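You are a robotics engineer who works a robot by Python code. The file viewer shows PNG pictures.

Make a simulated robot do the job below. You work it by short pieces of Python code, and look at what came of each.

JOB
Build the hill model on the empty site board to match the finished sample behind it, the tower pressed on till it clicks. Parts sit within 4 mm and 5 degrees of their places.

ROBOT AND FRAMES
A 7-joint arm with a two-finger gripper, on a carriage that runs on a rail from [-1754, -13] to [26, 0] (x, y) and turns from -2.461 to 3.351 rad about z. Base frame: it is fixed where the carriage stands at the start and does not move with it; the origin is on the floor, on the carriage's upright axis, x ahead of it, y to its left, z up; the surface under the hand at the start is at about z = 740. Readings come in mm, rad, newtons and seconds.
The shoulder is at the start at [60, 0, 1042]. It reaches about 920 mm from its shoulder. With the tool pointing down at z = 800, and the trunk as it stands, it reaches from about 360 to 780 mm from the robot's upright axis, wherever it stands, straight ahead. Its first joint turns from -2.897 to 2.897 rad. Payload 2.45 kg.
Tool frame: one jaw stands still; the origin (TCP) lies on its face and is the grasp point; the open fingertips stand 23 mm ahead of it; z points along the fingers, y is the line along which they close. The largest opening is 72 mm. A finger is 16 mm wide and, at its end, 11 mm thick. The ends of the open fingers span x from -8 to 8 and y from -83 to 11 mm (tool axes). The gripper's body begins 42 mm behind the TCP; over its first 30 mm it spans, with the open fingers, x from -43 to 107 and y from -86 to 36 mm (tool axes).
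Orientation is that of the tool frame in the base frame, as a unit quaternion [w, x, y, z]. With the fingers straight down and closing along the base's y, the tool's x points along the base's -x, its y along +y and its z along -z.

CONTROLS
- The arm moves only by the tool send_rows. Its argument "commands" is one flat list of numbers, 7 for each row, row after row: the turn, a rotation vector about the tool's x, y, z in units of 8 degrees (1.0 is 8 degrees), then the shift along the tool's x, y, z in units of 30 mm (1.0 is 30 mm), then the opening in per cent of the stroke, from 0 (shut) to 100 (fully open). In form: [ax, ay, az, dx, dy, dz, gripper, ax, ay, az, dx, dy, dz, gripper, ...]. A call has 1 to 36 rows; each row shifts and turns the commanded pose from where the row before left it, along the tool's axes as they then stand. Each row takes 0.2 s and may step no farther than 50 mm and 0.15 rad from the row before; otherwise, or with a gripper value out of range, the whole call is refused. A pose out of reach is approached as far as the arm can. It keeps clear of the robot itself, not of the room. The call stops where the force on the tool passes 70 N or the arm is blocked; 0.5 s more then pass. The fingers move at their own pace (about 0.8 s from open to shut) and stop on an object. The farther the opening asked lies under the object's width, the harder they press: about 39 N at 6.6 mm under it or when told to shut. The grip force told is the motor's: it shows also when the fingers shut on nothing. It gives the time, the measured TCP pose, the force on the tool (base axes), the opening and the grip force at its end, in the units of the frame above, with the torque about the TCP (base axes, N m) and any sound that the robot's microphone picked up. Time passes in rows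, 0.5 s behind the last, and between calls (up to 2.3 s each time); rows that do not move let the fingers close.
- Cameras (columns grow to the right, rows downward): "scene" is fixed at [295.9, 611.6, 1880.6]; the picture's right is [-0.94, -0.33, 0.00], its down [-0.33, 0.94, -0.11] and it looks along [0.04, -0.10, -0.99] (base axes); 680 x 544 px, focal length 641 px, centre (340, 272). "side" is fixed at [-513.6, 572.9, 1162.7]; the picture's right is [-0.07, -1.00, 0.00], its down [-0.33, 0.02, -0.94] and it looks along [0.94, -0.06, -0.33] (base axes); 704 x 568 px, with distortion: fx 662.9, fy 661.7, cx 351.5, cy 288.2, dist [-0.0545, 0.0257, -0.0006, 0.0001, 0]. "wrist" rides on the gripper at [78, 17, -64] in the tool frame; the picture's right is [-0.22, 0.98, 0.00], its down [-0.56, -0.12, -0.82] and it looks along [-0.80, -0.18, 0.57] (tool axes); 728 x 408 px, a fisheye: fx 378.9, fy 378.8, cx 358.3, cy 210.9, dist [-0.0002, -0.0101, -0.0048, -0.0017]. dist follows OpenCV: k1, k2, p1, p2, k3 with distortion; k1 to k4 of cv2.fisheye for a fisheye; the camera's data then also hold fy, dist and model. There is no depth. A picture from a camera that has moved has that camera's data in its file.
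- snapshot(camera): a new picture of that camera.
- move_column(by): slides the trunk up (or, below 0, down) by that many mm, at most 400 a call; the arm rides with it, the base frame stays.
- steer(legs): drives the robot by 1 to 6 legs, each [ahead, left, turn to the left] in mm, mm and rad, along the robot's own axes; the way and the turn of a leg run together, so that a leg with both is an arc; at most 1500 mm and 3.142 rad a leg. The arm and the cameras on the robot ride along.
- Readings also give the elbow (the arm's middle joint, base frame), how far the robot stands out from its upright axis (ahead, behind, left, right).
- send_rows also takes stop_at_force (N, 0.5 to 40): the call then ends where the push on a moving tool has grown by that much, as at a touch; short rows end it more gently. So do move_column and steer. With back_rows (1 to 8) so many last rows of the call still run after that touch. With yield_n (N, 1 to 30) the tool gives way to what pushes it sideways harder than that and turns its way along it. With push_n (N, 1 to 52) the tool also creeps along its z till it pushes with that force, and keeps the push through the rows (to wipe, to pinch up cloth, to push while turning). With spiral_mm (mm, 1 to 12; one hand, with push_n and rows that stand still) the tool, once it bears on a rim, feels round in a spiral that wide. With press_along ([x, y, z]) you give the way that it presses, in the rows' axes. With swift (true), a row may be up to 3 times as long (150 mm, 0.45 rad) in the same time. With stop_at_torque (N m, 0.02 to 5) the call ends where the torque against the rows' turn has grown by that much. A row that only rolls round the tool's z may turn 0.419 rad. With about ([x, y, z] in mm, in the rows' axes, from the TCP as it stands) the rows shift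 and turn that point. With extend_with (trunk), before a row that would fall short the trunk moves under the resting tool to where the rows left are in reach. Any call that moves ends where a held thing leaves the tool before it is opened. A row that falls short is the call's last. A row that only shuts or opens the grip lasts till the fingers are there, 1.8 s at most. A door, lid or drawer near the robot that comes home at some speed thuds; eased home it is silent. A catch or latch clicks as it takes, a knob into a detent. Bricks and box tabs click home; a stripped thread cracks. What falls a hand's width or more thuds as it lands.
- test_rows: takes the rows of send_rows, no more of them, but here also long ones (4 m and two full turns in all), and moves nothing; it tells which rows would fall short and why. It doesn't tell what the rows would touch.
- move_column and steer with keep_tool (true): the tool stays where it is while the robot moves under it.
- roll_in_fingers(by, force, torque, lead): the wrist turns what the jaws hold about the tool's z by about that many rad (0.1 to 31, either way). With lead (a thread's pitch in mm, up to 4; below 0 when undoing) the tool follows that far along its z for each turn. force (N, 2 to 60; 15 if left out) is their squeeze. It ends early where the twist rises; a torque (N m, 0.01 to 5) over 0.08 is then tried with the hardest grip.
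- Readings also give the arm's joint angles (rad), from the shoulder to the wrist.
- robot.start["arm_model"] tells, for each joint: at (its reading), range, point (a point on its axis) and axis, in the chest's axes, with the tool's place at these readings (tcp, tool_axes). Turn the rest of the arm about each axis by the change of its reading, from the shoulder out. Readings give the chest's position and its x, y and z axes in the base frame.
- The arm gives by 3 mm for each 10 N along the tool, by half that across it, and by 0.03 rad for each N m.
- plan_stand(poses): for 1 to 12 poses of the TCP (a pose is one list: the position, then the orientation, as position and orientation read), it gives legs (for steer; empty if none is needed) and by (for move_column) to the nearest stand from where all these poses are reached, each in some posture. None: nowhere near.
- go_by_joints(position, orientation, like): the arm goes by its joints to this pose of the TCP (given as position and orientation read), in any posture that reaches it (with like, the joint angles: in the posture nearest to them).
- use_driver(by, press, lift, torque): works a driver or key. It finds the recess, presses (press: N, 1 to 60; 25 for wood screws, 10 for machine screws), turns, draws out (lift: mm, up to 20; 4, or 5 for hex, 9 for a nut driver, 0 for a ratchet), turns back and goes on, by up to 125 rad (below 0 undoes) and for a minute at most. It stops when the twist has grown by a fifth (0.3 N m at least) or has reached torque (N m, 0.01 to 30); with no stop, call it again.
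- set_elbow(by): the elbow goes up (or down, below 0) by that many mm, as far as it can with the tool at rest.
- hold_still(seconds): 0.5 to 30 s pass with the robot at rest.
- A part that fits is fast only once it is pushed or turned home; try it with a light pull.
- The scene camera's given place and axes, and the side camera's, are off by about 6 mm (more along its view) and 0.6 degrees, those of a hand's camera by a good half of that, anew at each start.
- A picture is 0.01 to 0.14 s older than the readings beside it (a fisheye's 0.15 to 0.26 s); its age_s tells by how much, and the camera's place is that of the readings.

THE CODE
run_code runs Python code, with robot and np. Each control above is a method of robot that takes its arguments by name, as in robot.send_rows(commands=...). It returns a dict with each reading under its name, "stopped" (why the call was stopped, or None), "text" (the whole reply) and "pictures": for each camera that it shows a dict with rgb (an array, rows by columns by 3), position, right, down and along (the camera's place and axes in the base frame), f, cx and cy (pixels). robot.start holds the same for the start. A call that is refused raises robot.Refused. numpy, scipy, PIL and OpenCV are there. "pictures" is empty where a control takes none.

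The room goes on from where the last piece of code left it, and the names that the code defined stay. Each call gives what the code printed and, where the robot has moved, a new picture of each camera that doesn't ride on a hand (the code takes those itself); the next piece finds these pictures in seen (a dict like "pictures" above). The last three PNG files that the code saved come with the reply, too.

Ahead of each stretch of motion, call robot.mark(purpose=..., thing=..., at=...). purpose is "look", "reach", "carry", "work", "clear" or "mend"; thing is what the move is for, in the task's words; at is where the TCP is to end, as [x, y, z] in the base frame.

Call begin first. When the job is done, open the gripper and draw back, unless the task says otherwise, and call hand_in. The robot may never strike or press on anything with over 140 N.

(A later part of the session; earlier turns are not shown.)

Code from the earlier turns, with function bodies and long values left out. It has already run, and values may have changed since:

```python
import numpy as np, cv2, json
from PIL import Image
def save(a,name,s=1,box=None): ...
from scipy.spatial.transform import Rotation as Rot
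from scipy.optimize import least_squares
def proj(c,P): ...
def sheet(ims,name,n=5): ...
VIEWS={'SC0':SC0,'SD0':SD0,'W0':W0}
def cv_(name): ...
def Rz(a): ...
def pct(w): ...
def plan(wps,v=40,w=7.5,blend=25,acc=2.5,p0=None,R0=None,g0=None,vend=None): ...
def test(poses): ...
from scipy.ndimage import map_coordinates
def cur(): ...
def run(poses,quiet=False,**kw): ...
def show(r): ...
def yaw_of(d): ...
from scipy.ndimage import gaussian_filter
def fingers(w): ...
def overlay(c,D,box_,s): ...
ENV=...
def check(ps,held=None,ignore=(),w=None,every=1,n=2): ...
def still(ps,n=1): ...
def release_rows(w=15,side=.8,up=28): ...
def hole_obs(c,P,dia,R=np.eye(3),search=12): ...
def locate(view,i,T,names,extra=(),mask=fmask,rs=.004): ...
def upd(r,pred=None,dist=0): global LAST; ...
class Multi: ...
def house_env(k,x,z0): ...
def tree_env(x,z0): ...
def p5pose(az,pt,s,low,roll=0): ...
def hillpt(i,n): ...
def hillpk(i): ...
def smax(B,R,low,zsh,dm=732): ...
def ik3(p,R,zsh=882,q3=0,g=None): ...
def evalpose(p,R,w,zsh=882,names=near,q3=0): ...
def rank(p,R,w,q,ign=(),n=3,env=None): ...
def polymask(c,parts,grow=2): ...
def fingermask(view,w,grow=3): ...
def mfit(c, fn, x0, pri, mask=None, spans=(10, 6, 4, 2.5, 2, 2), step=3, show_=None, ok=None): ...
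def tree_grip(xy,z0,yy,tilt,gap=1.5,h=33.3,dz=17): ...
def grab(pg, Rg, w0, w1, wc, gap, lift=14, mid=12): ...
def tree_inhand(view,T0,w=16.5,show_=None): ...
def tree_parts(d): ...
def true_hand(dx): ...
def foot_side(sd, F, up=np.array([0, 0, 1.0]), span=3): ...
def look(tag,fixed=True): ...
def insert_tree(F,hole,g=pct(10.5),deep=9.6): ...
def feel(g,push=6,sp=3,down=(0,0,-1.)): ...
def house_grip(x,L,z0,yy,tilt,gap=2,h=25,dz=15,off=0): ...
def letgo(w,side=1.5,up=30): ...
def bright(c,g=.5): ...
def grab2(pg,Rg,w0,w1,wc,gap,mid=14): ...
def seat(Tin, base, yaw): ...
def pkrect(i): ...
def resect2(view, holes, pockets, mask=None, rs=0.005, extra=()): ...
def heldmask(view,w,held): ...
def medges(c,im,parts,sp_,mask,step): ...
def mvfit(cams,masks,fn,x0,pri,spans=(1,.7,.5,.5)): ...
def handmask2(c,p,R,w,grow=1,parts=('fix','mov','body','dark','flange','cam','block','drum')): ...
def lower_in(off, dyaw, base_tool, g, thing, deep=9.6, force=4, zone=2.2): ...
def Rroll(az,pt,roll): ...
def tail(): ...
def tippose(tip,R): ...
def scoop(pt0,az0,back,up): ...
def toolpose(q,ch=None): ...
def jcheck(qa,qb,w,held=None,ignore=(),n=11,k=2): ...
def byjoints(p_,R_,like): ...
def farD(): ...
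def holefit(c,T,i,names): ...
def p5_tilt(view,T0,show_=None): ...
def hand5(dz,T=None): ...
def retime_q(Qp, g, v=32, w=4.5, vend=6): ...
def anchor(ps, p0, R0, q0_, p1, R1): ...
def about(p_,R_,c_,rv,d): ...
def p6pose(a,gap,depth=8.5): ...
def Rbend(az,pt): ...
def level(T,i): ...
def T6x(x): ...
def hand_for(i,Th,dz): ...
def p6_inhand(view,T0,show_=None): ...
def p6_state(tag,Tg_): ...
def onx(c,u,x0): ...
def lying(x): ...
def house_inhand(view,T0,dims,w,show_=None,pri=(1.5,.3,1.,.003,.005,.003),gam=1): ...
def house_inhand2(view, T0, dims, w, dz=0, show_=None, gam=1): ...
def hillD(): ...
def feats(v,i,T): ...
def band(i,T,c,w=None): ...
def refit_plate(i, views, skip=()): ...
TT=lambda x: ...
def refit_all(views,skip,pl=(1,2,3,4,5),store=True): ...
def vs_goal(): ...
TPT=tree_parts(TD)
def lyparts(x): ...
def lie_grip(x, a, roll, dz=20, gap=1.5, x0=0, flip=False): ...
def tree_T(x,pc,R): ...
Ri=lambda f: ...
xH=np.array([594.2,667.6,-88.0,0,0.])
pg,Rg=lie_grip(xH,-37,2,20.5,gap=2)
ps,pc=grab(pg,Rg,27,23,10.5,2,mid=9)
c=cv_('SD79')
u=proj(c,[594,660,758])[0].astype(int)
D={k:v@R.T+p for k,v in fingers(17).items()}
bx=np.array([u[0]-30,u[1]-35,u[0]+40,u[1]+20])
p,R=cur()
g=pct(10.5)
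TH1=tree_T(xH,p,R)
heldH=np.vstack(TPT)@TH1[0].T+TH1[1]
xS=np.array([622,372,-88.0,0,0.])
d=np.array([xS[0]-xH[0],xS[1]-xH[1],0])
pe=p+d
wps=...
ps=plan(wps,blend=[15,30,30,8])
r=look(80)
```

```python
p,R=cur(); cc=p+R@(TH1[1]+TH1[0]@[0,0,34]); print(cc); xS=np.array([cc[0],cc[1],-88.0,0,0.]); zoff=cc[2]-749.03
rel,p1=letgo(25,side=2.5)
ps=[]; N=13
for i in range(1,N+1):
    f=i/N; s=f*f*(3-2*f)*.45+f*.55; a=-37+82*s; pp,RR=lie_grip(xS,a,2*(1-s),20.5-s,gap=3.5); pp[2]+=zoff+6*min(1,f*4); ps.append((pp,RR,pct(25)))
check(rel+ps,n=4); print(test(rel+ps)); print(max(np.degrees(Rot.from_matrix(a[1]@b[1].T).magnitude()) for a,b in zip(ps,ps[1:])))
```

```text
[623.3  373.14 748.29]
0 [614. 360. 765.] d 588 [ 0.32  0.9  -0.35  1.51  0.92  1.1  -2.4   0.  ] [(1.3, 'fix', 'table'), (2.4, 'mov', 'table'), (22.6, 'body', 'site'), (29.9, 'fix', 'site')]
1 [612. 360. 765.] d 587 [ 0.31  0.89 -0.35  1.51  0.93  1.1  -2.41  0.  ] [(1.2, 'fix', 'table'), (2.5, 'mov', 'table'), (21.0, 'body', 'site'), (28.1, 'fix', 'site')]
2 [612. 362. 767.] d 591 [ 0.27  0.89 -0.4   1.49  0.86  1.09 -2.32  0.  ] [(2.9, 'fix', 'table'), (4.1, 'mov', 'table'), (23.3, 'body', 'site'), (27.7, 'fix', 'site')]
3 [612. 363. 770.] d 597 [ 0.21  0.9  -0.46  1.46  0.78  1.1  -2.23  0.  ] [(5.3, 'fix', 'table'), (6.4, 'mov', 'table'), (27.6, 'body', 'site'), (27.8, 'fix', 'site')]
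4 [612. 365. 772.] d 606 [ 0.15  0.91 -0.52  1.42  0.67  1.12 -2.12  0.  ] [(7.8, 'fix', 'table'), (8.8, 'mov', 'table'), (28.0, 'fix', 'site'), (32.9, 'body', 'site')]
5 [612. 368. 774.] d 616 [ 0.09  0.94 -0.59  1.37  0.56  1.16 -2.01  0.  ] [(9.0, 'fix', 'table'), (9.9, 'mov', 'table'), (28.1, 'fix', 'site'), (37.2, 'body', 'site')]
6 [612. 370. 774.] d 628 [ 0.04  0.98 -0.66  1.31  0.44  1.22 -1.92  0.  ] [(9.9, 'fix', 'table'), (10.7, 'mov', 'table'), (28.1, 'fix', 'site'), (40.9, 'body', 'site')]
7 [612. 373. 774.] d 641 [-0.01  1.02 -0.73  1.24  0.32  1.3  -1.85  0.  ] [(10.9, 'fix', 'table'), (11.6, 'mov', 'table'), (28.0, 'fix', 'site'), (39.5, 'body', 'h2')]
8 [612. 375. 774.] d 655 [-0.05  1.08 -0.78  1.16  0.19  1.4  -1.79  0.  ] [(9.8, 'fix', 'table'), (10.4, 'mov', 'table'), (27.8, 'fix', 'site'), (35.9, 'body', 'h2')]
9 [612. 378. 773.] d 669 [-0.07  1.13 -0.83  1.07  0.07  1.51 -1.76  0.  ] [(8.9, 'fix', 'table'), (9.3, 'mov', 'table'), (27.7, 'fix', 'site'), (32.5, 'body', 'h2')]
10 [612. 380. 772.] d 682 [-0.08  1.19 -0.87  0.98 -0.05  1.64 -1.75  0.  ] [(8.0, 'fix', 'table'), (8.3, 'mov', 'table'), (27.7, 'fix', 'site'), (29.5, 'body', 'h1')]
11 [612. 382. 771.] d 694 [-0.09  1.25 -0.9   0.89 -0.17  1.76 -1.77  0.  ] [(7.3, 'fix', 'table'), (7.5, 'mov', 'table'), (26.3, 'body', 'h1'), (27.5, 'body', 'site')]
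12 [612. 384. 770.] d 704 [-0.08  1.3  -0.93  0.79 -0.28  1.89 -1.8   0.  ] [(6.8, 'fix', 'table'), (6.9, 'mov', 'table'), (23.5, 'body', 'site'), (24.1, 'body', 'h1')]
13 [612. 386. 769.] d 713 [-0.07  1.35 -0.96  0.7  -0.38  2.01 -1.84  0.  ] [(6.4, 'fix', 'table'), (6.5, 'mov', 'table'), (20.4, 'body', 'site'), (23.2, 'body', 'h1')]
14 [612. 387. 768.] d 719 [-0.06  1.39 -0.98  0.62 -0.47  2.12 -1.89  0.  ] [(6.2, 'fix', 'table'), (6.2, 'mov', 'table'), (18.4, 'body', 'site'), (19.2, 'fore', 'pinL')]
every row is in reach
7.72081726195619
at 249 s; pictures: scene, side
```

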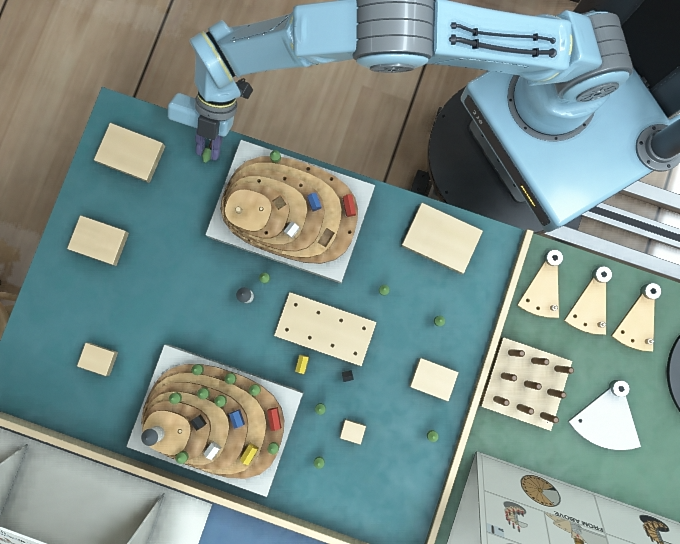

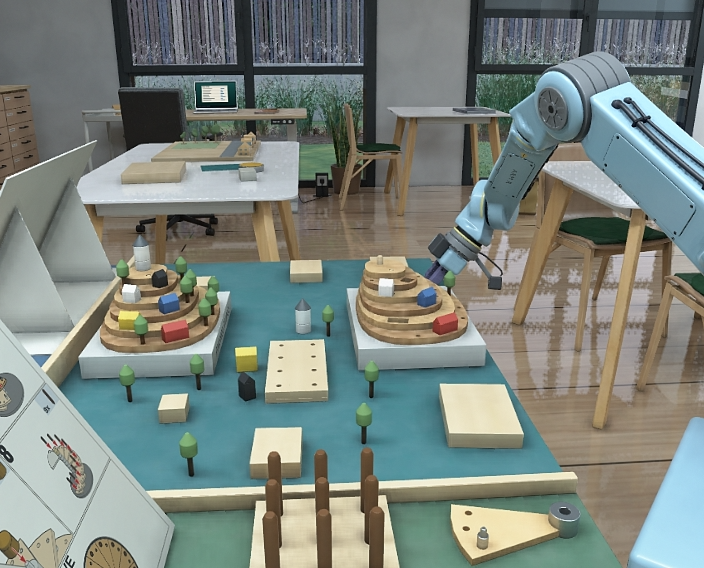

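```python
A2=42; ps=[]
for i in range(1,N+1):
    f=i/N; s=f*f*(3-2*f)*.45+f*.55; a=-37+(37+A2)*s; pp,RR=lie_grip(xS,a,2*(1-s),20.5-s,gap=3.5); pp[2]+=zoff+6*min(1,f*4); ps.append((pp,RR,pct(25)))
robot.mark(purpose='clear',thing='tree',at=p1.tolist()); r=run(rel,quiet=True)
robot.mark(purpose='reach',thing='tree',at=(ps[-1][0]-[0,0,6]).tolist()); r=run(ps)
look(81); c=cv_('W81'); m=fingermask('W81',25)
xw=mfit(c,lambda x:lyparts(x),xS,np.array([4,4,6,2,1.5]),m,spans=(10,6,4,2,2),show_='b.png')
save(VIEWS['W81']['rgb'],'a.png',1.5)
```

```text
t 253.5 p [610.3 384.7 768.9] z_ax [0.024, -0.675, -0.738] y_yaw -177.80 F [0.4, -0.1, 0.0] T [0.02, 0.05, 0.0] w 25.4 g 0.0 stop None
   q [-0.066, 1.368, -0.969, 0.681, -0.405, 2.042, -1.864] chest z 884.4 {}
   rows 13 err [-1.3  -1.09  0.07] [-0.46  0.14  0.2 ]
  fit [621.73 371.87 -86.92   0.54   1.38] n 120 med res 0.29 px
at 254 s; pictures: scene, side, b.png, a.png
```

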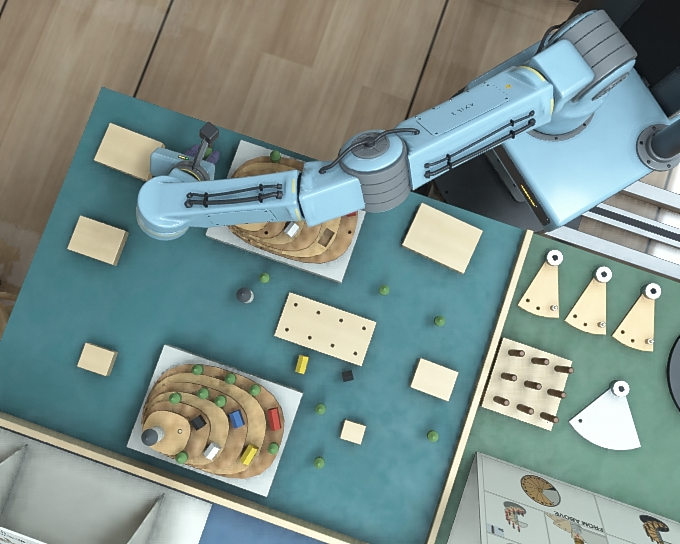

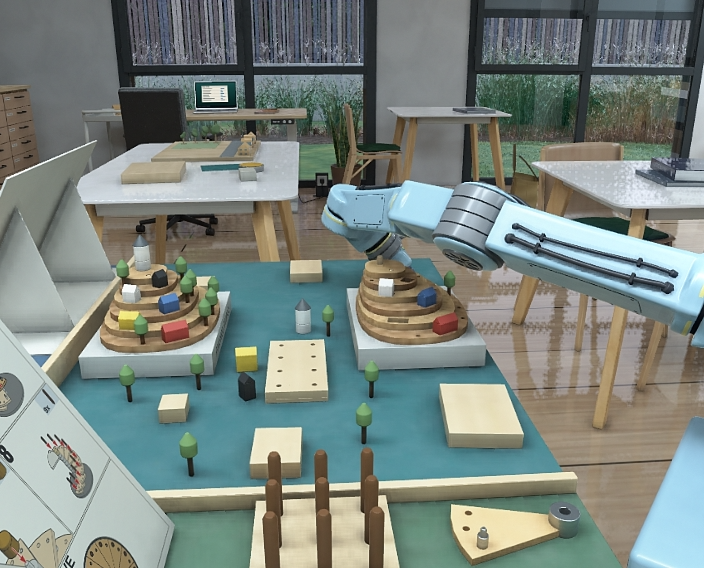

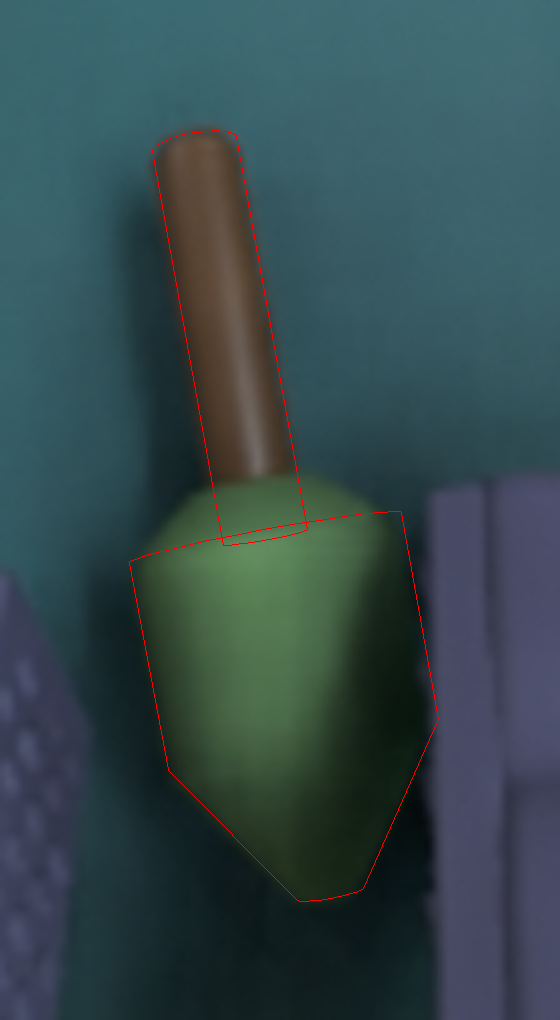

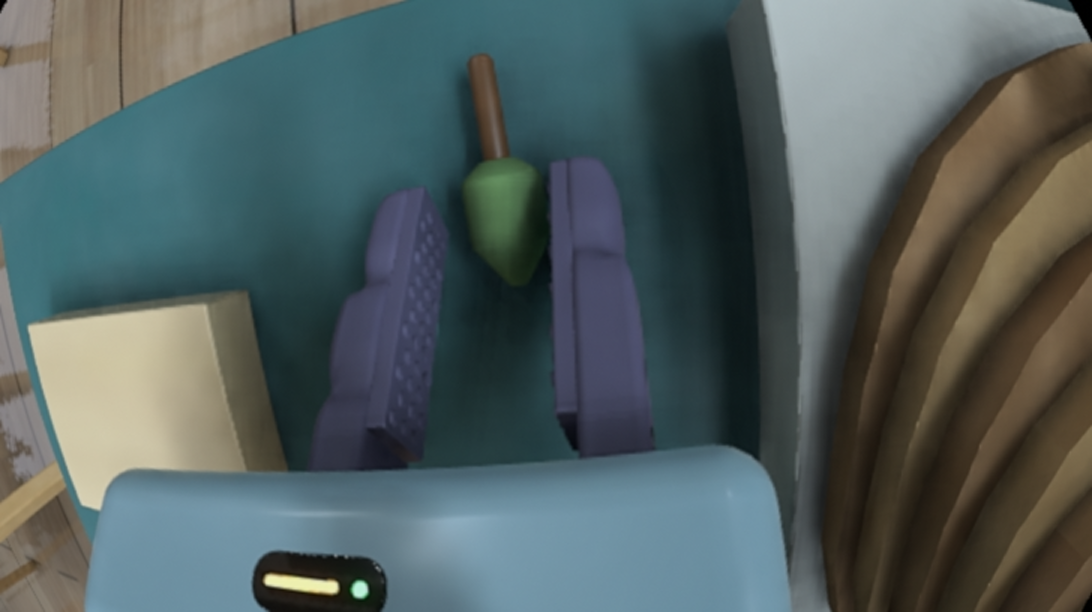

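```python
xS=np.array([621.7,371.9,-87.2,0,0.]); pg,Rg=lie_grip(xS,A2,0,19.7,gap=1.8); pg[2]+=.7; p,R=cur(); print(pg-p)
ya=Rg[:,1]; pc=pg-ya*1.5
ps=[(p+(pg-p)*.5,Rg,pct(25)),(pg,Rg,pct(21.5)),(pg-ya*.8,Rg,pct(18.3)),(pc,Rg,pct(10.5)),(pc,Rg,pct(10.5))]
robot.mark(purpose='reach',thing='tree',at=pc.tolist()); r=run(ps)
r=look(82); show(r); p,R=cur()
TH2=tree_T([*xS[:3],0,.7],p,R); print(TH2)
TH2b=tree_inhand('W82',TH2,show_='b.png')
```

```text
[ 0.38 -0.81 -4.44]
t 255.7 p [612.  383.5 765.4] z_ax [0.035, -0.67, -0.742] y_yaw -177.10 F [0.0, -0.2, 0.0] T [0.01, 0.0, -0.03] w 16.1 g 36.4 stop None
   q [-0.07, 1.368, -0.963, 0.695, -0.387, 2.002, -1.847] chest z 884.4 {}
   rows 5 err [-1.02 -1.17  0.98] [-0.12 -0.1   0.1 ]
t 256.2 p [612.  383.6 765.4] z_ax [0.038, -0.671, -0.741] y_yaw -176.92 F [0.5, -0.8, -0.3] T [0.04, 0.0, -0.02] w 16.1 g 35.9 stop None
   q [-0.07, 1.368, -0.963, 0.695, -0.387, 2.002, -1.847] chest z 884.4 {'mean force': [0.04, 0.18, -0.02]}
(array([[ 0.  , -0.67, -0.74],
       [-1.  ,  0.  , -0.  ],
       [ 0.  ,  0.74, -0.67]]), array([24.83, -8.32, 42.47]))
  fit [ 1.86  1.   -0.22 -0.01 -0.01] n 94 med res 0.18 px
  foot in tool [26.56 -7.16 42.39] was [24.83 -8.32 42.47]
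at 256 s; pictures: scene, side, b.png
```

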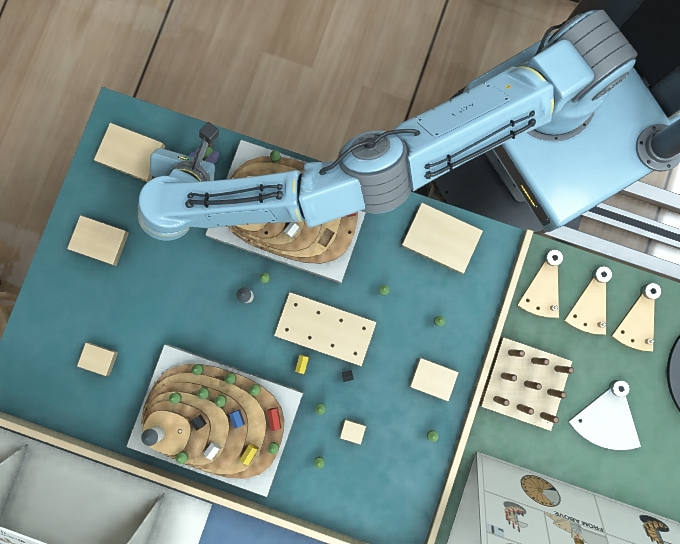

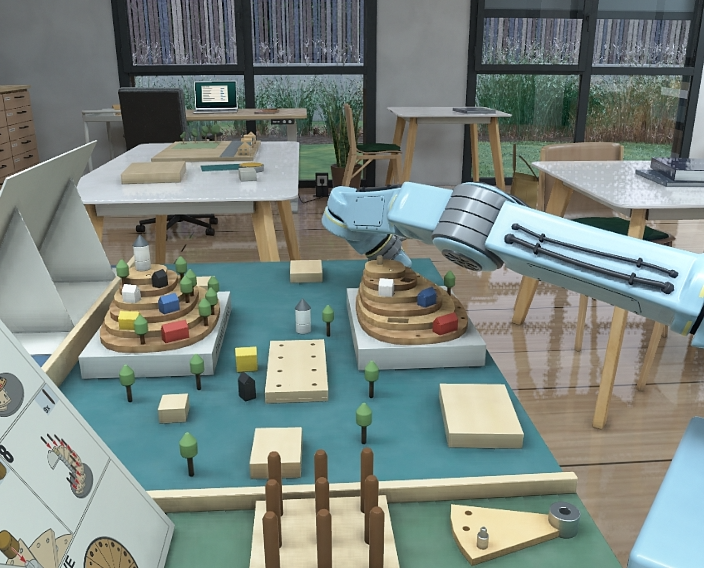

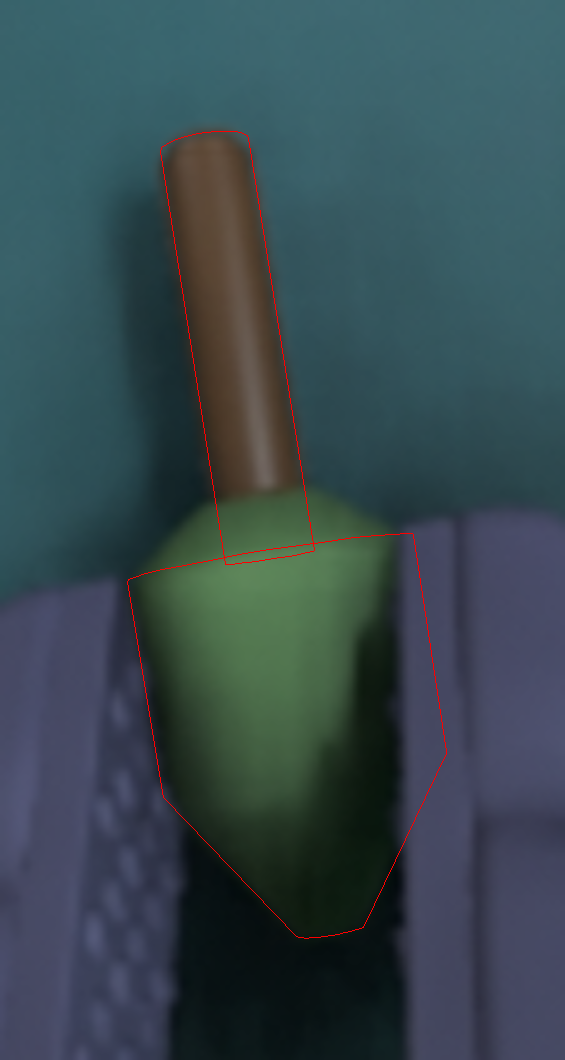

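```python
def tree_seat(T,base,yy):
    # hand pose that stands the held tree upright with its foot here, closing along yy
    R=T[0].T; R=Rz(yy-yaw_of(R[:,1]))@R; return np.array(base,float)-R@T[1],R
heldH=np.vstack(TPT)@TH2b[0].T+TH2b[1]; hole=hillpt(1,'t2'); ph,Rh=tree_seat(TH2b,hole+[0,0,5],172); print(hole,ph,Rh[:,2])
p,R=cur(); g=pct(10.5); Ri=lambda f:Rot.from_rotvec(f*Rot.from_matrix(Rh@R.T).as_rotvec()).as_matrix()@R
wps=[(p+[0,-3,28],Ri(.04),g,18),(np.array([598,358,862.]),Ri(.38),g,36),(np.array([505,335,902.]),Ri(.8),g,36),(ph+[5,0,42],Rh,g,30),(ph,Rh,g,14)]
ps=plan(wps,blend=[14,40,35,20]); check(ps,held=heldH,w=16.5,n=3); print(test(ps))
```

```text
[437.69 345.77 785.55] [428.47 333.52 838.7 ] [ 0.11  0.73 -0.67]
0 [613. 383. 776.] d 711 [-0.08  1.34 -0.96  0.73 -0.37  1.99 -1.85  0.  ] [(12.6, 'held', 'table'), (13.0, 'fix', 'table'), (13.0, 'mov', 'table')]
1 [612. 381. 791.] d 707 [-0.08  1.29 -0.95  0.77 -0.34  1.95 -1.85  0.  ] [(27.3, 'held', 'table'), (28.1, 'fix', 'table'), (28.3, 'mov', 'table')]
2 [610. 377. 805.] d 697 [-0.09  1.23 -0.94  0.86 -0.27  1.86 -1.82  0.  ] [(31.4, 'fix', 'site'), (38.7, 'body', 'h3'), (39.2, 'held', 'table')]
3 [607. 372. 821.] d 683 [-0.1   1.14 -0.91  0.98 -0.16  1.74 -1.79  0.  ] [(34.7, 'fix', 'site'), (44.3, 'held', 'site')]
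4 [603. 366. 838.] d 668 [-0.1   1.05 -0.89  1.08 -0.06  1.64 -1.78  0.  ] [(44.5, 'fix', 'site')]
5 [598. 361. 853.] d 653 [-0.1   0.97 -0.86  1.17  0.04  1.55 -1.79  0.  ] []
6 [587. 356. 865.] d 633 [-0.1   0.88 -0.84  1.29  0.15  1.45 -1.8   0.  ] []
7 [571. 351. 874.] d 607 [-0.11  0.79 -0.81  1.42  0.27  1.34 -1.82  0.  ] []
8 [553. 347. 882.] d 579 [-0.11  0.71 -0.78  1.55  0.39  1.24 -1.86  0.  ] []
9 [535. 342. 889.] d 552 [-0.09  0.62 -0.74  1.67  0.52  1.15 -1.93  0.  ] []
10 [516. 338. 896.] d 523 [-0.07  0.54 -0.7   1.78  0.66  1.09 -2.01  0.  ] [(35.8, 'held', 'p1t1')]
11 [494. 335. 897.] d 490 [-0.03  0.47 -0.64  1.91  0.83  1.02 -2.13  0.  ] [(22.8, 'held', 'p1t1')]
12 [468. 334. 891.] d 453 [ 0.    0.42 -0.58  2.04  1.03  0.98 -2.31  0.  ] [(20.4, 'held', 'p1t1'), (41.9, 'mov', 'p1t1')]
13 [443. 334. 882.] d 417 [ 0.04  0.39 -0.52  2.16  1.22  0.99 -2.51  0.  ] [(33.7, 'held', 'p1t1'), (37.8, 'held', 'h3'), (38.9, 'held', 'h2')]
14 [435. 334. 873.] d 403 [ 0.06  0.4  -0.5   2.21  1.3   1.   -2.6   0.  ] [(29.6, 'held', 'h2'), (30.5, 'held', 'h3'), (37.9, 'mov', 'p1t1')]
15 [431. 334. 861.] d 396 [ 0.07  0.42 -0.49  2.24  1.35  1.02 -2.67  0.  ] [(18.2, 'held', 'h2'), (25.2, 'held', 'h3'), (26.9, 'held', 'h1')]
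16 [429. 334. 847.] d 391 [ 0.07  0.45 -0.48  2.25  1.4   1.03 -2.73  0.  ] [(7.4, 'held', 'h2'), (13.3, 'held', 'h1'), (23.3, 'held', 'site')]
17 [428. 334. 839.] d 389 [ 0.08  0.47 -0.47  2.26  1.42  1.03 -2.76  0.  ] [(5.0, 'held', 'h1'), (6.7, 'held', 'h2'), (15.0, 'held', 'site')]
every row is in reach
at 256 s; pictures: scene, side
```

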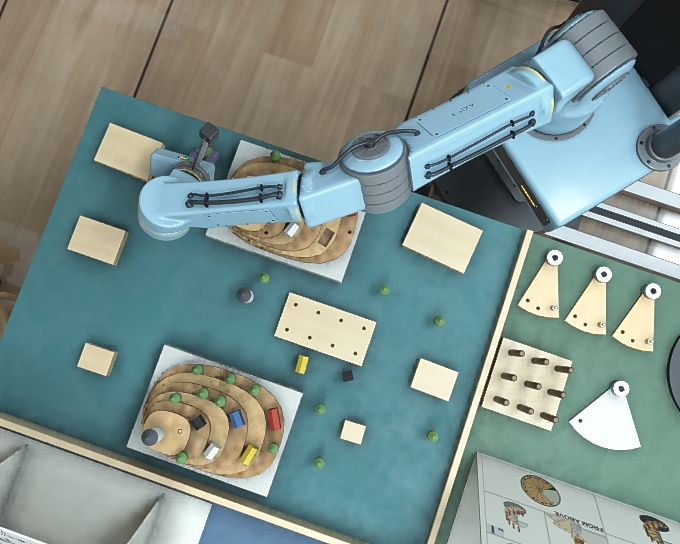

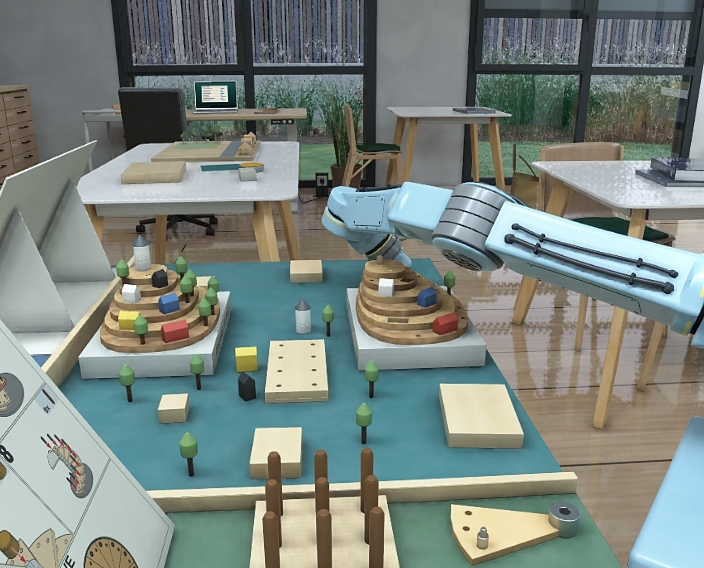

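```python
ph,Rh=tree_seat(TH2b,hole+[0,0,5],169)
wps=[(p+[0,-3,28],Ri(.04),g,18),(np.array([598,358,862.]),Ri(.38),g,36),(np.array([505,332,904.]),Ri(.8),g,36),(ph+[4,-2,42],Rh,g,30),(ph,Rh,g,14)]
ps=plan(wps,blend=[14,40,35,20])
robot.mark(purpose='carry',thing='tree',at=(ph-[0,0,15]).tolist()); r=run(ps)
look(83); TH3=tree_inhand('W83',TH2b)
D=hillD(); p,R=cur(); Image.fromarray(overlay(bright(cv_('W83'),.7),D,np.array([0,0,728,408]),2)).save('b.png')
c=cv_('SD83'); u=proj(c,hole)[0].astype(int); bx=np.array([u[0]-25,u[1]-45,u[0]+35,u[1]+15]); D2={i:(P@TH3[0].T+TH3[1])@R.T+p for i,P in enumerate(TPT)}; D2['h']=D[(1,'t2')]
sheet([overlay(c,D2,bx,11),overlay(c,{},bx,11)],'a.png',2)
```

```text
t 260.3 p [428.9 334.5 840.7] z_ax [0.146, 0.719, -0.68] y_yaw 168.86 F [0.0, 0.4, -0.4] T [-0.01, 0.0, 0.0] w 16.1 g 35.8 stop None
   q [0.026, 0.469, -0.522, 2.278, 1.478, 1.012, -2.747] chest z 884.6 {}
   rows 18 err [1.06 0.49 2.  ] [-0.43  0.04 -0.14]
  fit [ 2.46  0.48 -1.56 -0.   -0.02] n 95 med res 0.60 px
  foot in tool [28.51 -6.67 41.39] was [26.56 -7.16 42.39]
at 261 s; pictures: scene, side, b.png, a.png
```

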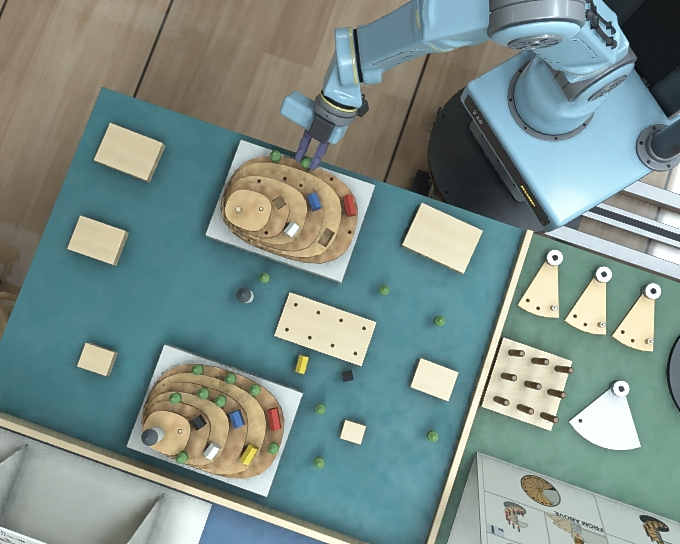

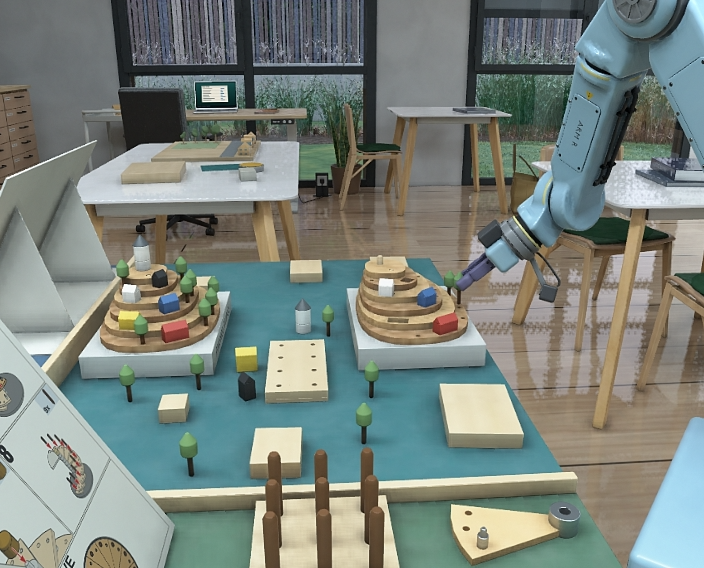

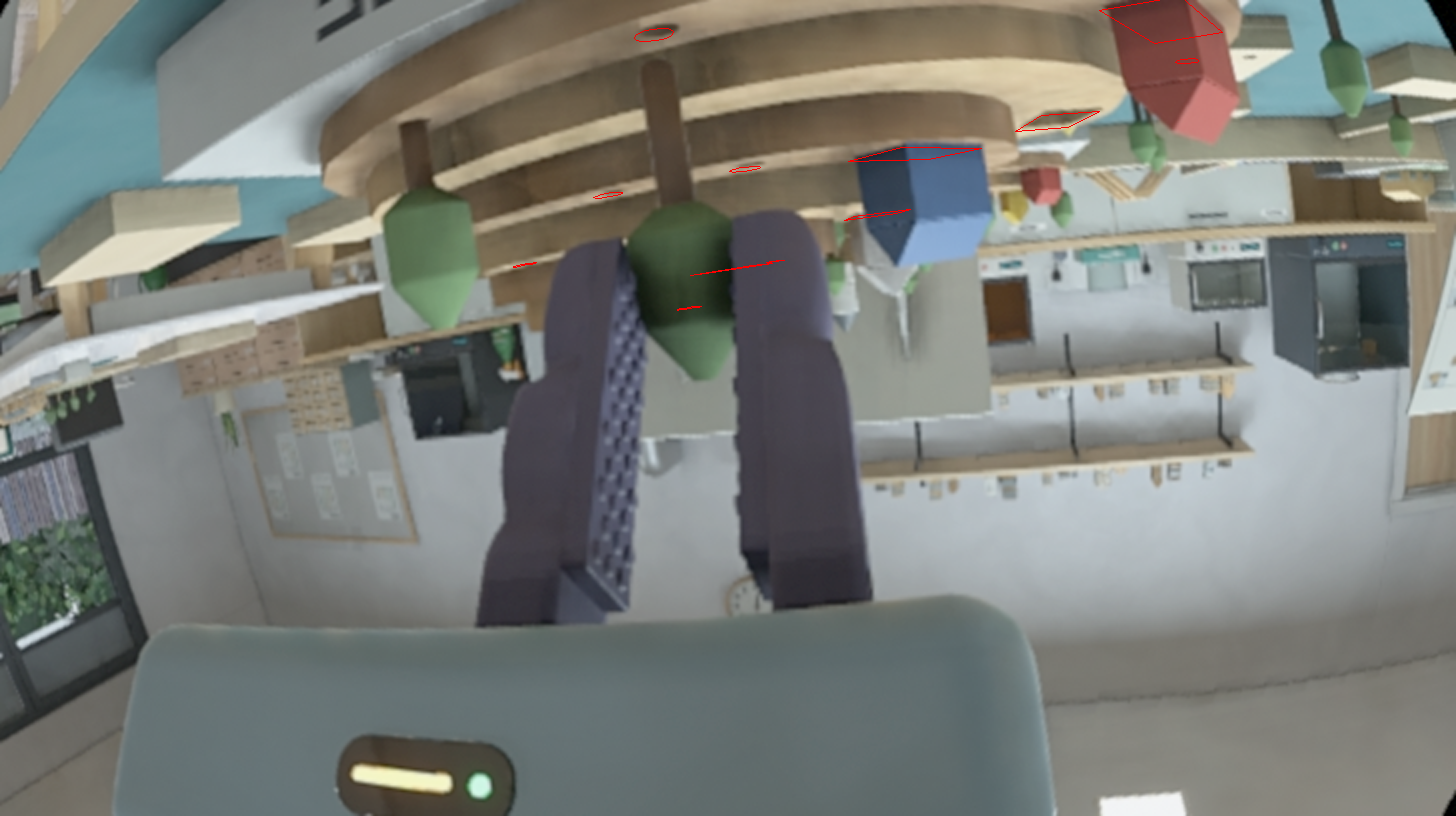

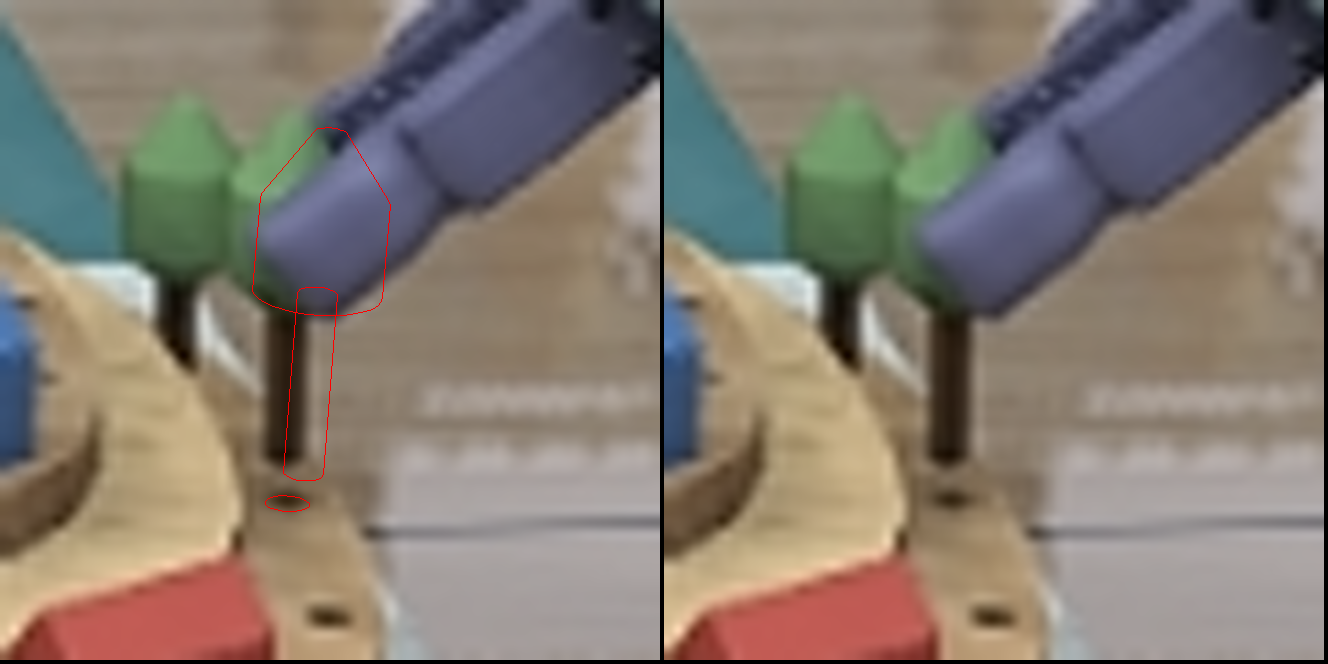

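```python
def trunk_line(c,F,up,hs,r=2.8,span=None):
    # middle of the dark trunk, in pixels, at some heights over its foot
    g=gaussian_filter(c['rgb'].astype(float)@np.array([.3,.6,.1]),.4); out=[]
    for h in hs:
        X=F+up*h; u,u2=proj(c,[X,X+up]); d=(u2-u)/np.linalg.norm(u2-u); n=np.array([d[1],-d[0]]); v=X-np.array(c['position']); e=np.cross(v,up); e/=np.linalg.norm(e)
        rp=abs((proj(c,X+e*r)[0]-u)@n); sp=span or rp*1.2; s=np.arange(-rp-sp-2,rp+sp+2,.05)
        pr=np.mean([map_coordinates(g,[(u[1]+d[1]*k+s*n[1]),(u[0]+d[0]*k+s*n[0])],order=3,mode='nearest') for k in(-.7,0,.7)],0); dg=np.gradient(gaussian_filter(pr,8))
        k=int(round(rp/.05)); sc=np.sqrt(np.clip(-dg[:-2*k],0,None)*np.clip(dg[2*k:],0,None)); j=sc.argmax()+k; w=int(max(1.2,rp*.25)/.05); ed=[]
        for jj,sg in((j-k,-1),(j+k,1)):
            a=max(jj-w,0); ww=sg*dg[a:jj+w+1]; ww=np.clip(ww-.5*ww.max(),0,None); ed.append((ww*s[a:jj+w+1]).sum()/max(ww.sum(),1e-9))
        out.append((h,u+n*np.mean(ed),n,(ed[1]-ed[0])/2/rp*r,sc.max()))
    return out
def foot_fit(obs,F0,up0,tp=.03):
    def res(x):
        up=up0+[x[2],x[3],0]; F=F0+[x[0],x[1],0]; o=[]
        for c,L,du,wt in obs: o+=[((proj(c,F+up*h)[0]+du-u)@n)/wt for h,u,n,_,_ in L]
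        return np.array(o+[x[0]/5,x[1]/5,x[2]/tp,x[3]/tp])
    s=least_squares(res,np.zeros(4),loss='soft_l1'); print('   trunk fit res',np.abs(s.fun[:-4]).max().round(1),'lean deg',np.degrees(up0[:2]+s.x[2:]).round(1)); return F0+[*s.x[:2],0],up0+[*s.x[2:],0]
p,R=cur(); F0=p+R@TH2b[1]; up0=(R@TH2b[0])[:,2]; print(F0-hole,up0)
cs=cv_('SD83'); cw=cv_('W83')
dus=hole_obs(cs,hole,6.3,search=1.5)-proj(cs,hole)[0]; duw=hole_obs(cw,hole,6.3,search=4)-proj(cw,hole)[0]; print(dus,duw, hole_obs(cs,hillpt(1,'t3'),6.3,search=1.5)-proj(cs,hillpt(1,'t3'))[0])
Ls=trunk_line(cs,F0,up0,np.arange(3,20,2.)); Lw=trunk_line(cw,F0,up0,np.arange(2,20,2.))
print([round(l[3],2) for l in Ls],[round(l[3],2) for l in Lw])
F,up=foot_fit([(cs,Ls,dus,.15),(cw,Lw,duw,.5)],F0,up0); print('off',F-hole)
D2={i:P@Rot.from_rotvec(np.cross([0,0,1],up)).as_matrix().T+F for i,P in enumerate(TPT)}; D2['h']=D[(1,'t2')]
sheet([overlay(cs,D2,bx,11),overlay(bright(cw,.7),D2,np.array([290,0,380,90]),8)[:660,:660]],'a.png',2)
```

```text
[0.29 0.03 5.53] [0. 0. 1.]
[-0.2  -0.17] [ 3.03 -2.44] [-0.23 -0.39]
[np.float64(2.76), np.float64(2.8), np.float64(2.79), np.float64(2.78), np.float64(2.81), np.float64(2.88), np.float64(2.87), np.float64(2.84), np.float64(2.87)] [np.float64(2.65), np.float64(2.55), np.float64(2.72), np.float64(2.77), np.float64(2.56), np.float64(2.41), np.float64(2.51), np.float64(2.47), np.float64(2.85)]
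   trunk fit res 21.4 lean deg [0.8 1.7]
off [1.67 0.05 5.53]
at 261 s; pictures: a.png
```

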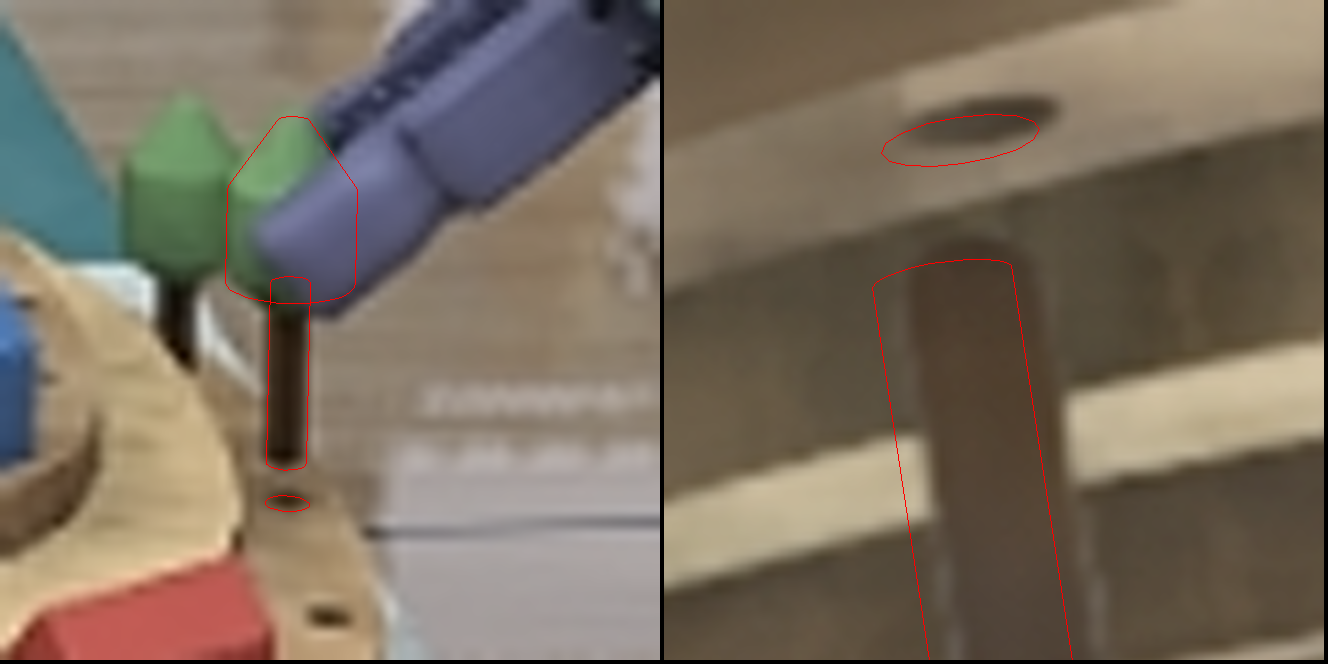

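```python
def model_line(c,F,up,hs):
    out=[]
    for h in hs: u,u2=proj(c,[F+up*h,F+up*(h+1)]); d=(u2-u)/np.linalg.norm(u2-u); out.append((h,u,np.array([d[1],-d[0]]),2.8,1))
    return out
F,up=foot_fit([(cs,Ls,dus,.15),(cw,model_line(cw,F0,up0,np.arange(2,20,4.)),duw,.5)],F0,up0); off=F-hole; print('off',off)
def lower_tree(off,up,foot_tool,g,thing='tree',deep=9.4,force=4,zone=2.0,k=1.):
    p,R=cur(); Q=Rot.from_rotvec(np.cross(up/np.linalg.norm(up),[0,0,1])*k).as_matrix(); b=p+R@foot_tool; R2=Q@R; p0=b-np.array(off)-R2@foot_tool; h=off[2]
    robot.mark(purpose='carry',thing=thing,at=(p0-[0,0,deep]).tolist())
    ps=[(p0+[0,0,max(zone+(h-zone)*.5,1)],R2,g),(p0+[0,0,min(zone,max(h,1))],R2,g)]
    z0=ps[-1][0][2]-p0[2]; zs=list(np.arange(z0-1.3,-3,-1.3)); zs+=list(np.linspace(zs[-1],-deep,4)[1:])
    ps+=[(p0+[0,0,z],R2,g) for z in zs]; r=run(ps,stop_at_force=force); print('   short by',r['position'][2]-ps[-1][0][2]); return r
r=lower_tree([off[0]*.9,off[1],5.8],up,TH2b[1],g)
look(84); p,R=cur(); F0=p+R@TH2b[1]; print(F0-hole)
sheet([overlay(cv_('SD84'),{},bx,11),overlay(bright(cv_('W84'),.7),{},np.array([290,0,380,90]),8)[:660,:660]],'a.png',2)
```

```text
trunk fit res 0.3 lean deg [0.6 1.8]
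off [1.47 0.1  5.53]
t 262.4 p [425.6 333.  833.8] z_ax [0.152, 0.744, -0.651] y_yaw 168.94 F [-0.6, 0.1, 0.1] T [0.0, 0.0, -0.02] w 16.1 g 35.9 stop stopped in row 6: the force on the tool changed by as much as was asked; the commanded pose now lies on the row's line, as far along as the tool got
   q [0.049, 0.487, -0.508, 2.299, 1.525, 1.061, -2.838] chest z 884.5 {'stopped in row 6': "the force on the tool changed by as much as was asked; the commanded pose now lies on the row's line, as far along as the tool got"}
   rows 8 err [-0.69  0.46 10.25] [-0.02  0.05 -0.01]
   short by 10.24998596483863
[-1.76  0.37  0.56]
at 263 s; pictures: scene, side, a.png
```

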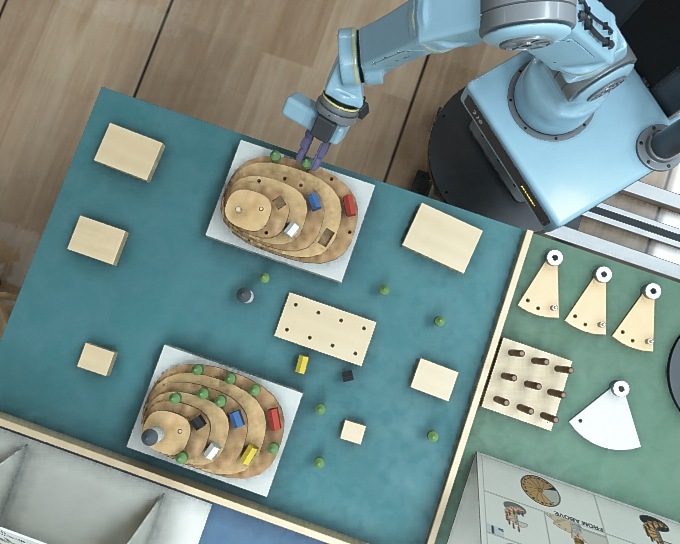

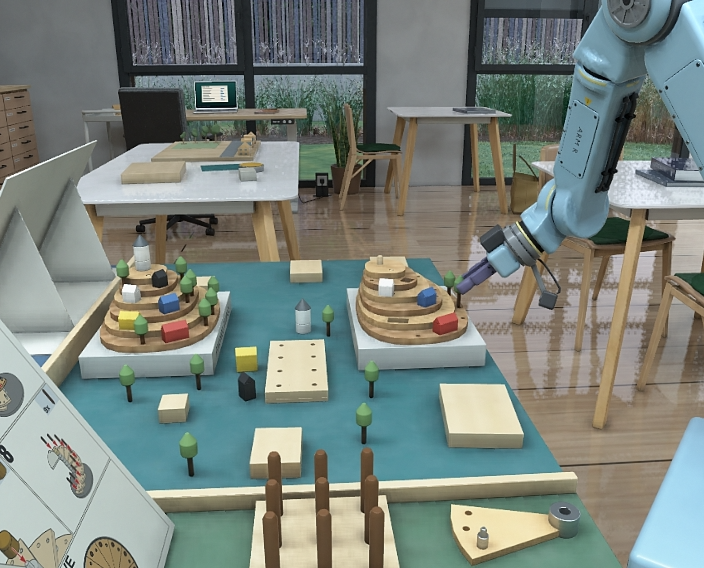

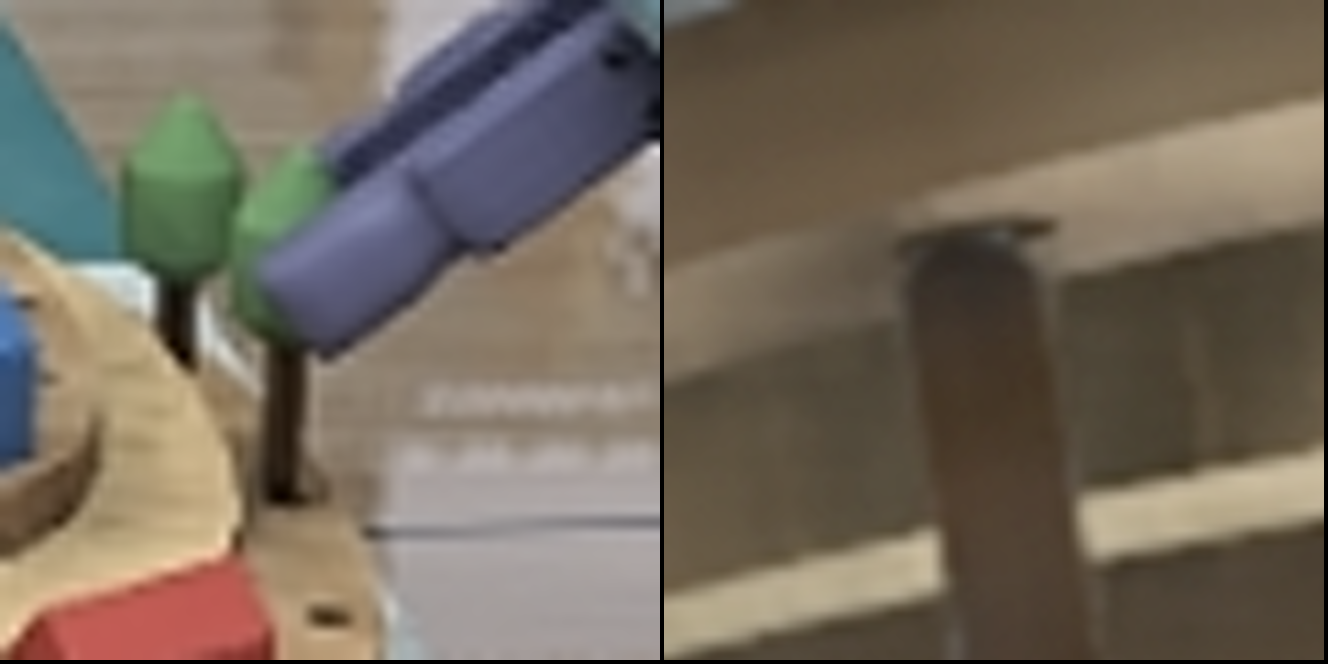

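```python
cs=cv_('SD84'); cw=cv_('W84'); up0=(R@TH2b[0])[:,2]
Ls=trunk_line(cs,F0,up0,np.arange(4,20,2.))
# hole in the hand picture, read off the enlarged picture
uw=np.array([290+(977-664)/8-.5,236/8-.5]); duw=uw-proj(cw,hole)[0]; print(duw)
F,up=foot_fit([(cs,Ls,dus,.15),(cw,model_line(cw,F0,up0,np.arange(2,20,4.)),duw,.5)],F0,up0); off=F-hole; print('off',off)
D2={i:P@Rot.from_rotvec(np.cross([0,0,1],up)).as_matrix().T+F for i,P in enumerate(TPT)}; D2['h']=D[(1,'t2')]
cw2=dict(cw); cw2['cx']=cw['cx']+duw[0]; cw2['cy']=cw['cy']+duw[1]; cs2=dict(cs); cs2['cx']+=dus[0]; cs2['cy']+=dus[1]
u=proj(cs,hole)[0].astype(int)
sheet([overlay(cs2,D2,np.array([u[0]-11,u[1]-16,u[0]+11,u[1]+6]),30),overlay(bright(cw2,.7),D2,np.array([306,14,350,58]),15)],'a.png',2)
```

```text
[ 6.4  -0.85]
   trunk fit res 0.5 lean deg [-0.4 -1.1]
off [0.69 0.99 0.56]
at 263 s; pictures: a.png
```

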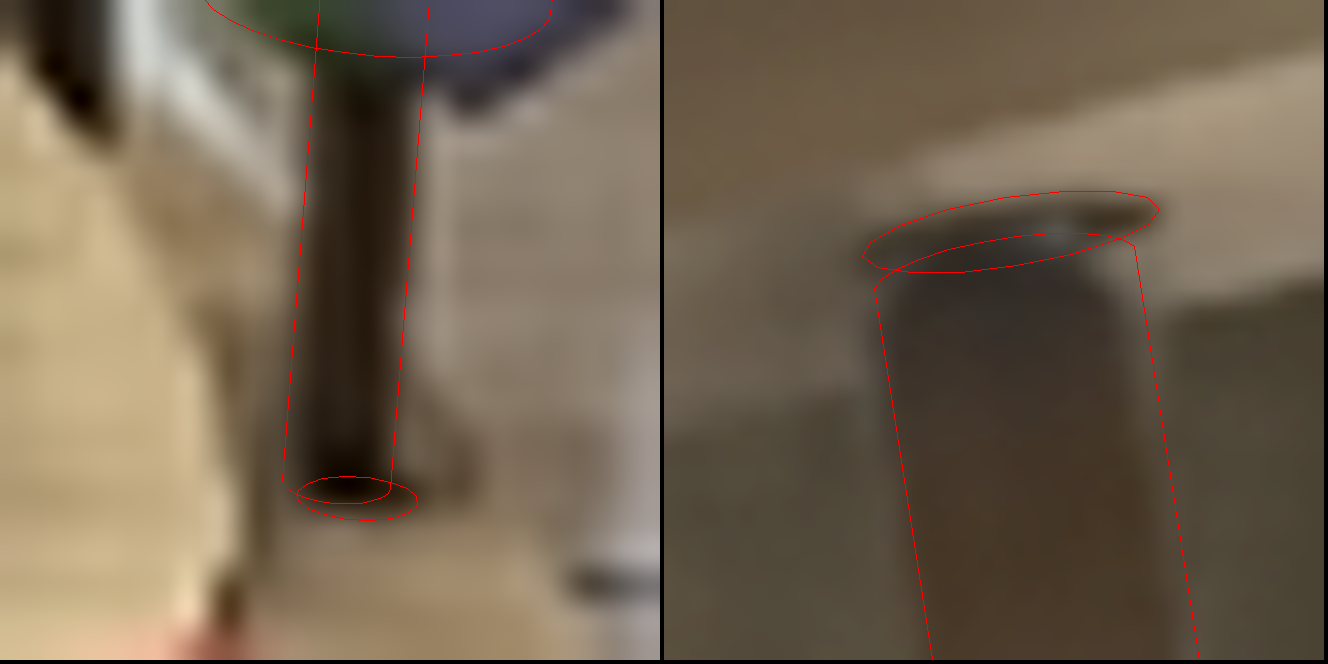

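```python
p,R=cur(); p0=p+[-.6,-.85,0]
robot.mark(purpose='carry',thing='tree',at=(p0-[0,0,9.6]).tolist())
r=run([(p0+[0,0,z],R,g) for z in (.2,-.8,-2,-3.5,-5.5,-7.6,-9.6)],stop_at_force=6)
r=look(85); show(r); p,R=cur(); F0=p+R@TH2b[1]; print(F0-hole)
sheet([overlay(cv_('SD85'),{},bx,11),overlay(bright(cv_('W85'),.7),{},np.array([290,0,380,90]),8)[:660,:660]],'a.png',2)
```

```text
t 264.6 p [426.4 330.9 824.7] z_ax [0.156, 0.743, -0.651] y_yaw 168.58 F [-0.5, 0.9, 1.1] T [0.01, 0.01, 0.01] w 16.1 g 35.6 stop None
   q [0.056, 0.511, -0.501, 2.309, 1.552, 1.08, -2.882] chest z 884.6 {}
   rows 7 err [ 1.4  -1.25  0.5 ] [ 0.   -0.01 -0.36]
t 265.1 p [426.3 330.9 824.7] z_ax [0.157, 0.744, -0.65] y_yaw 168.69 F [0.1, 0.7, 1.3] T [0.05, -0.03, 0.01] w 16.1 g 35.6 stop None
   q [0.056, 0.511, -0.501, 2.309, 1.552, 1.08, -2.883] chest z 884.6 {'mean force': [0.28, -0.09, 1.77]}
[-1.6  -1.15 -8.78]
at 265 s; pictures: scene, side, a.png
```

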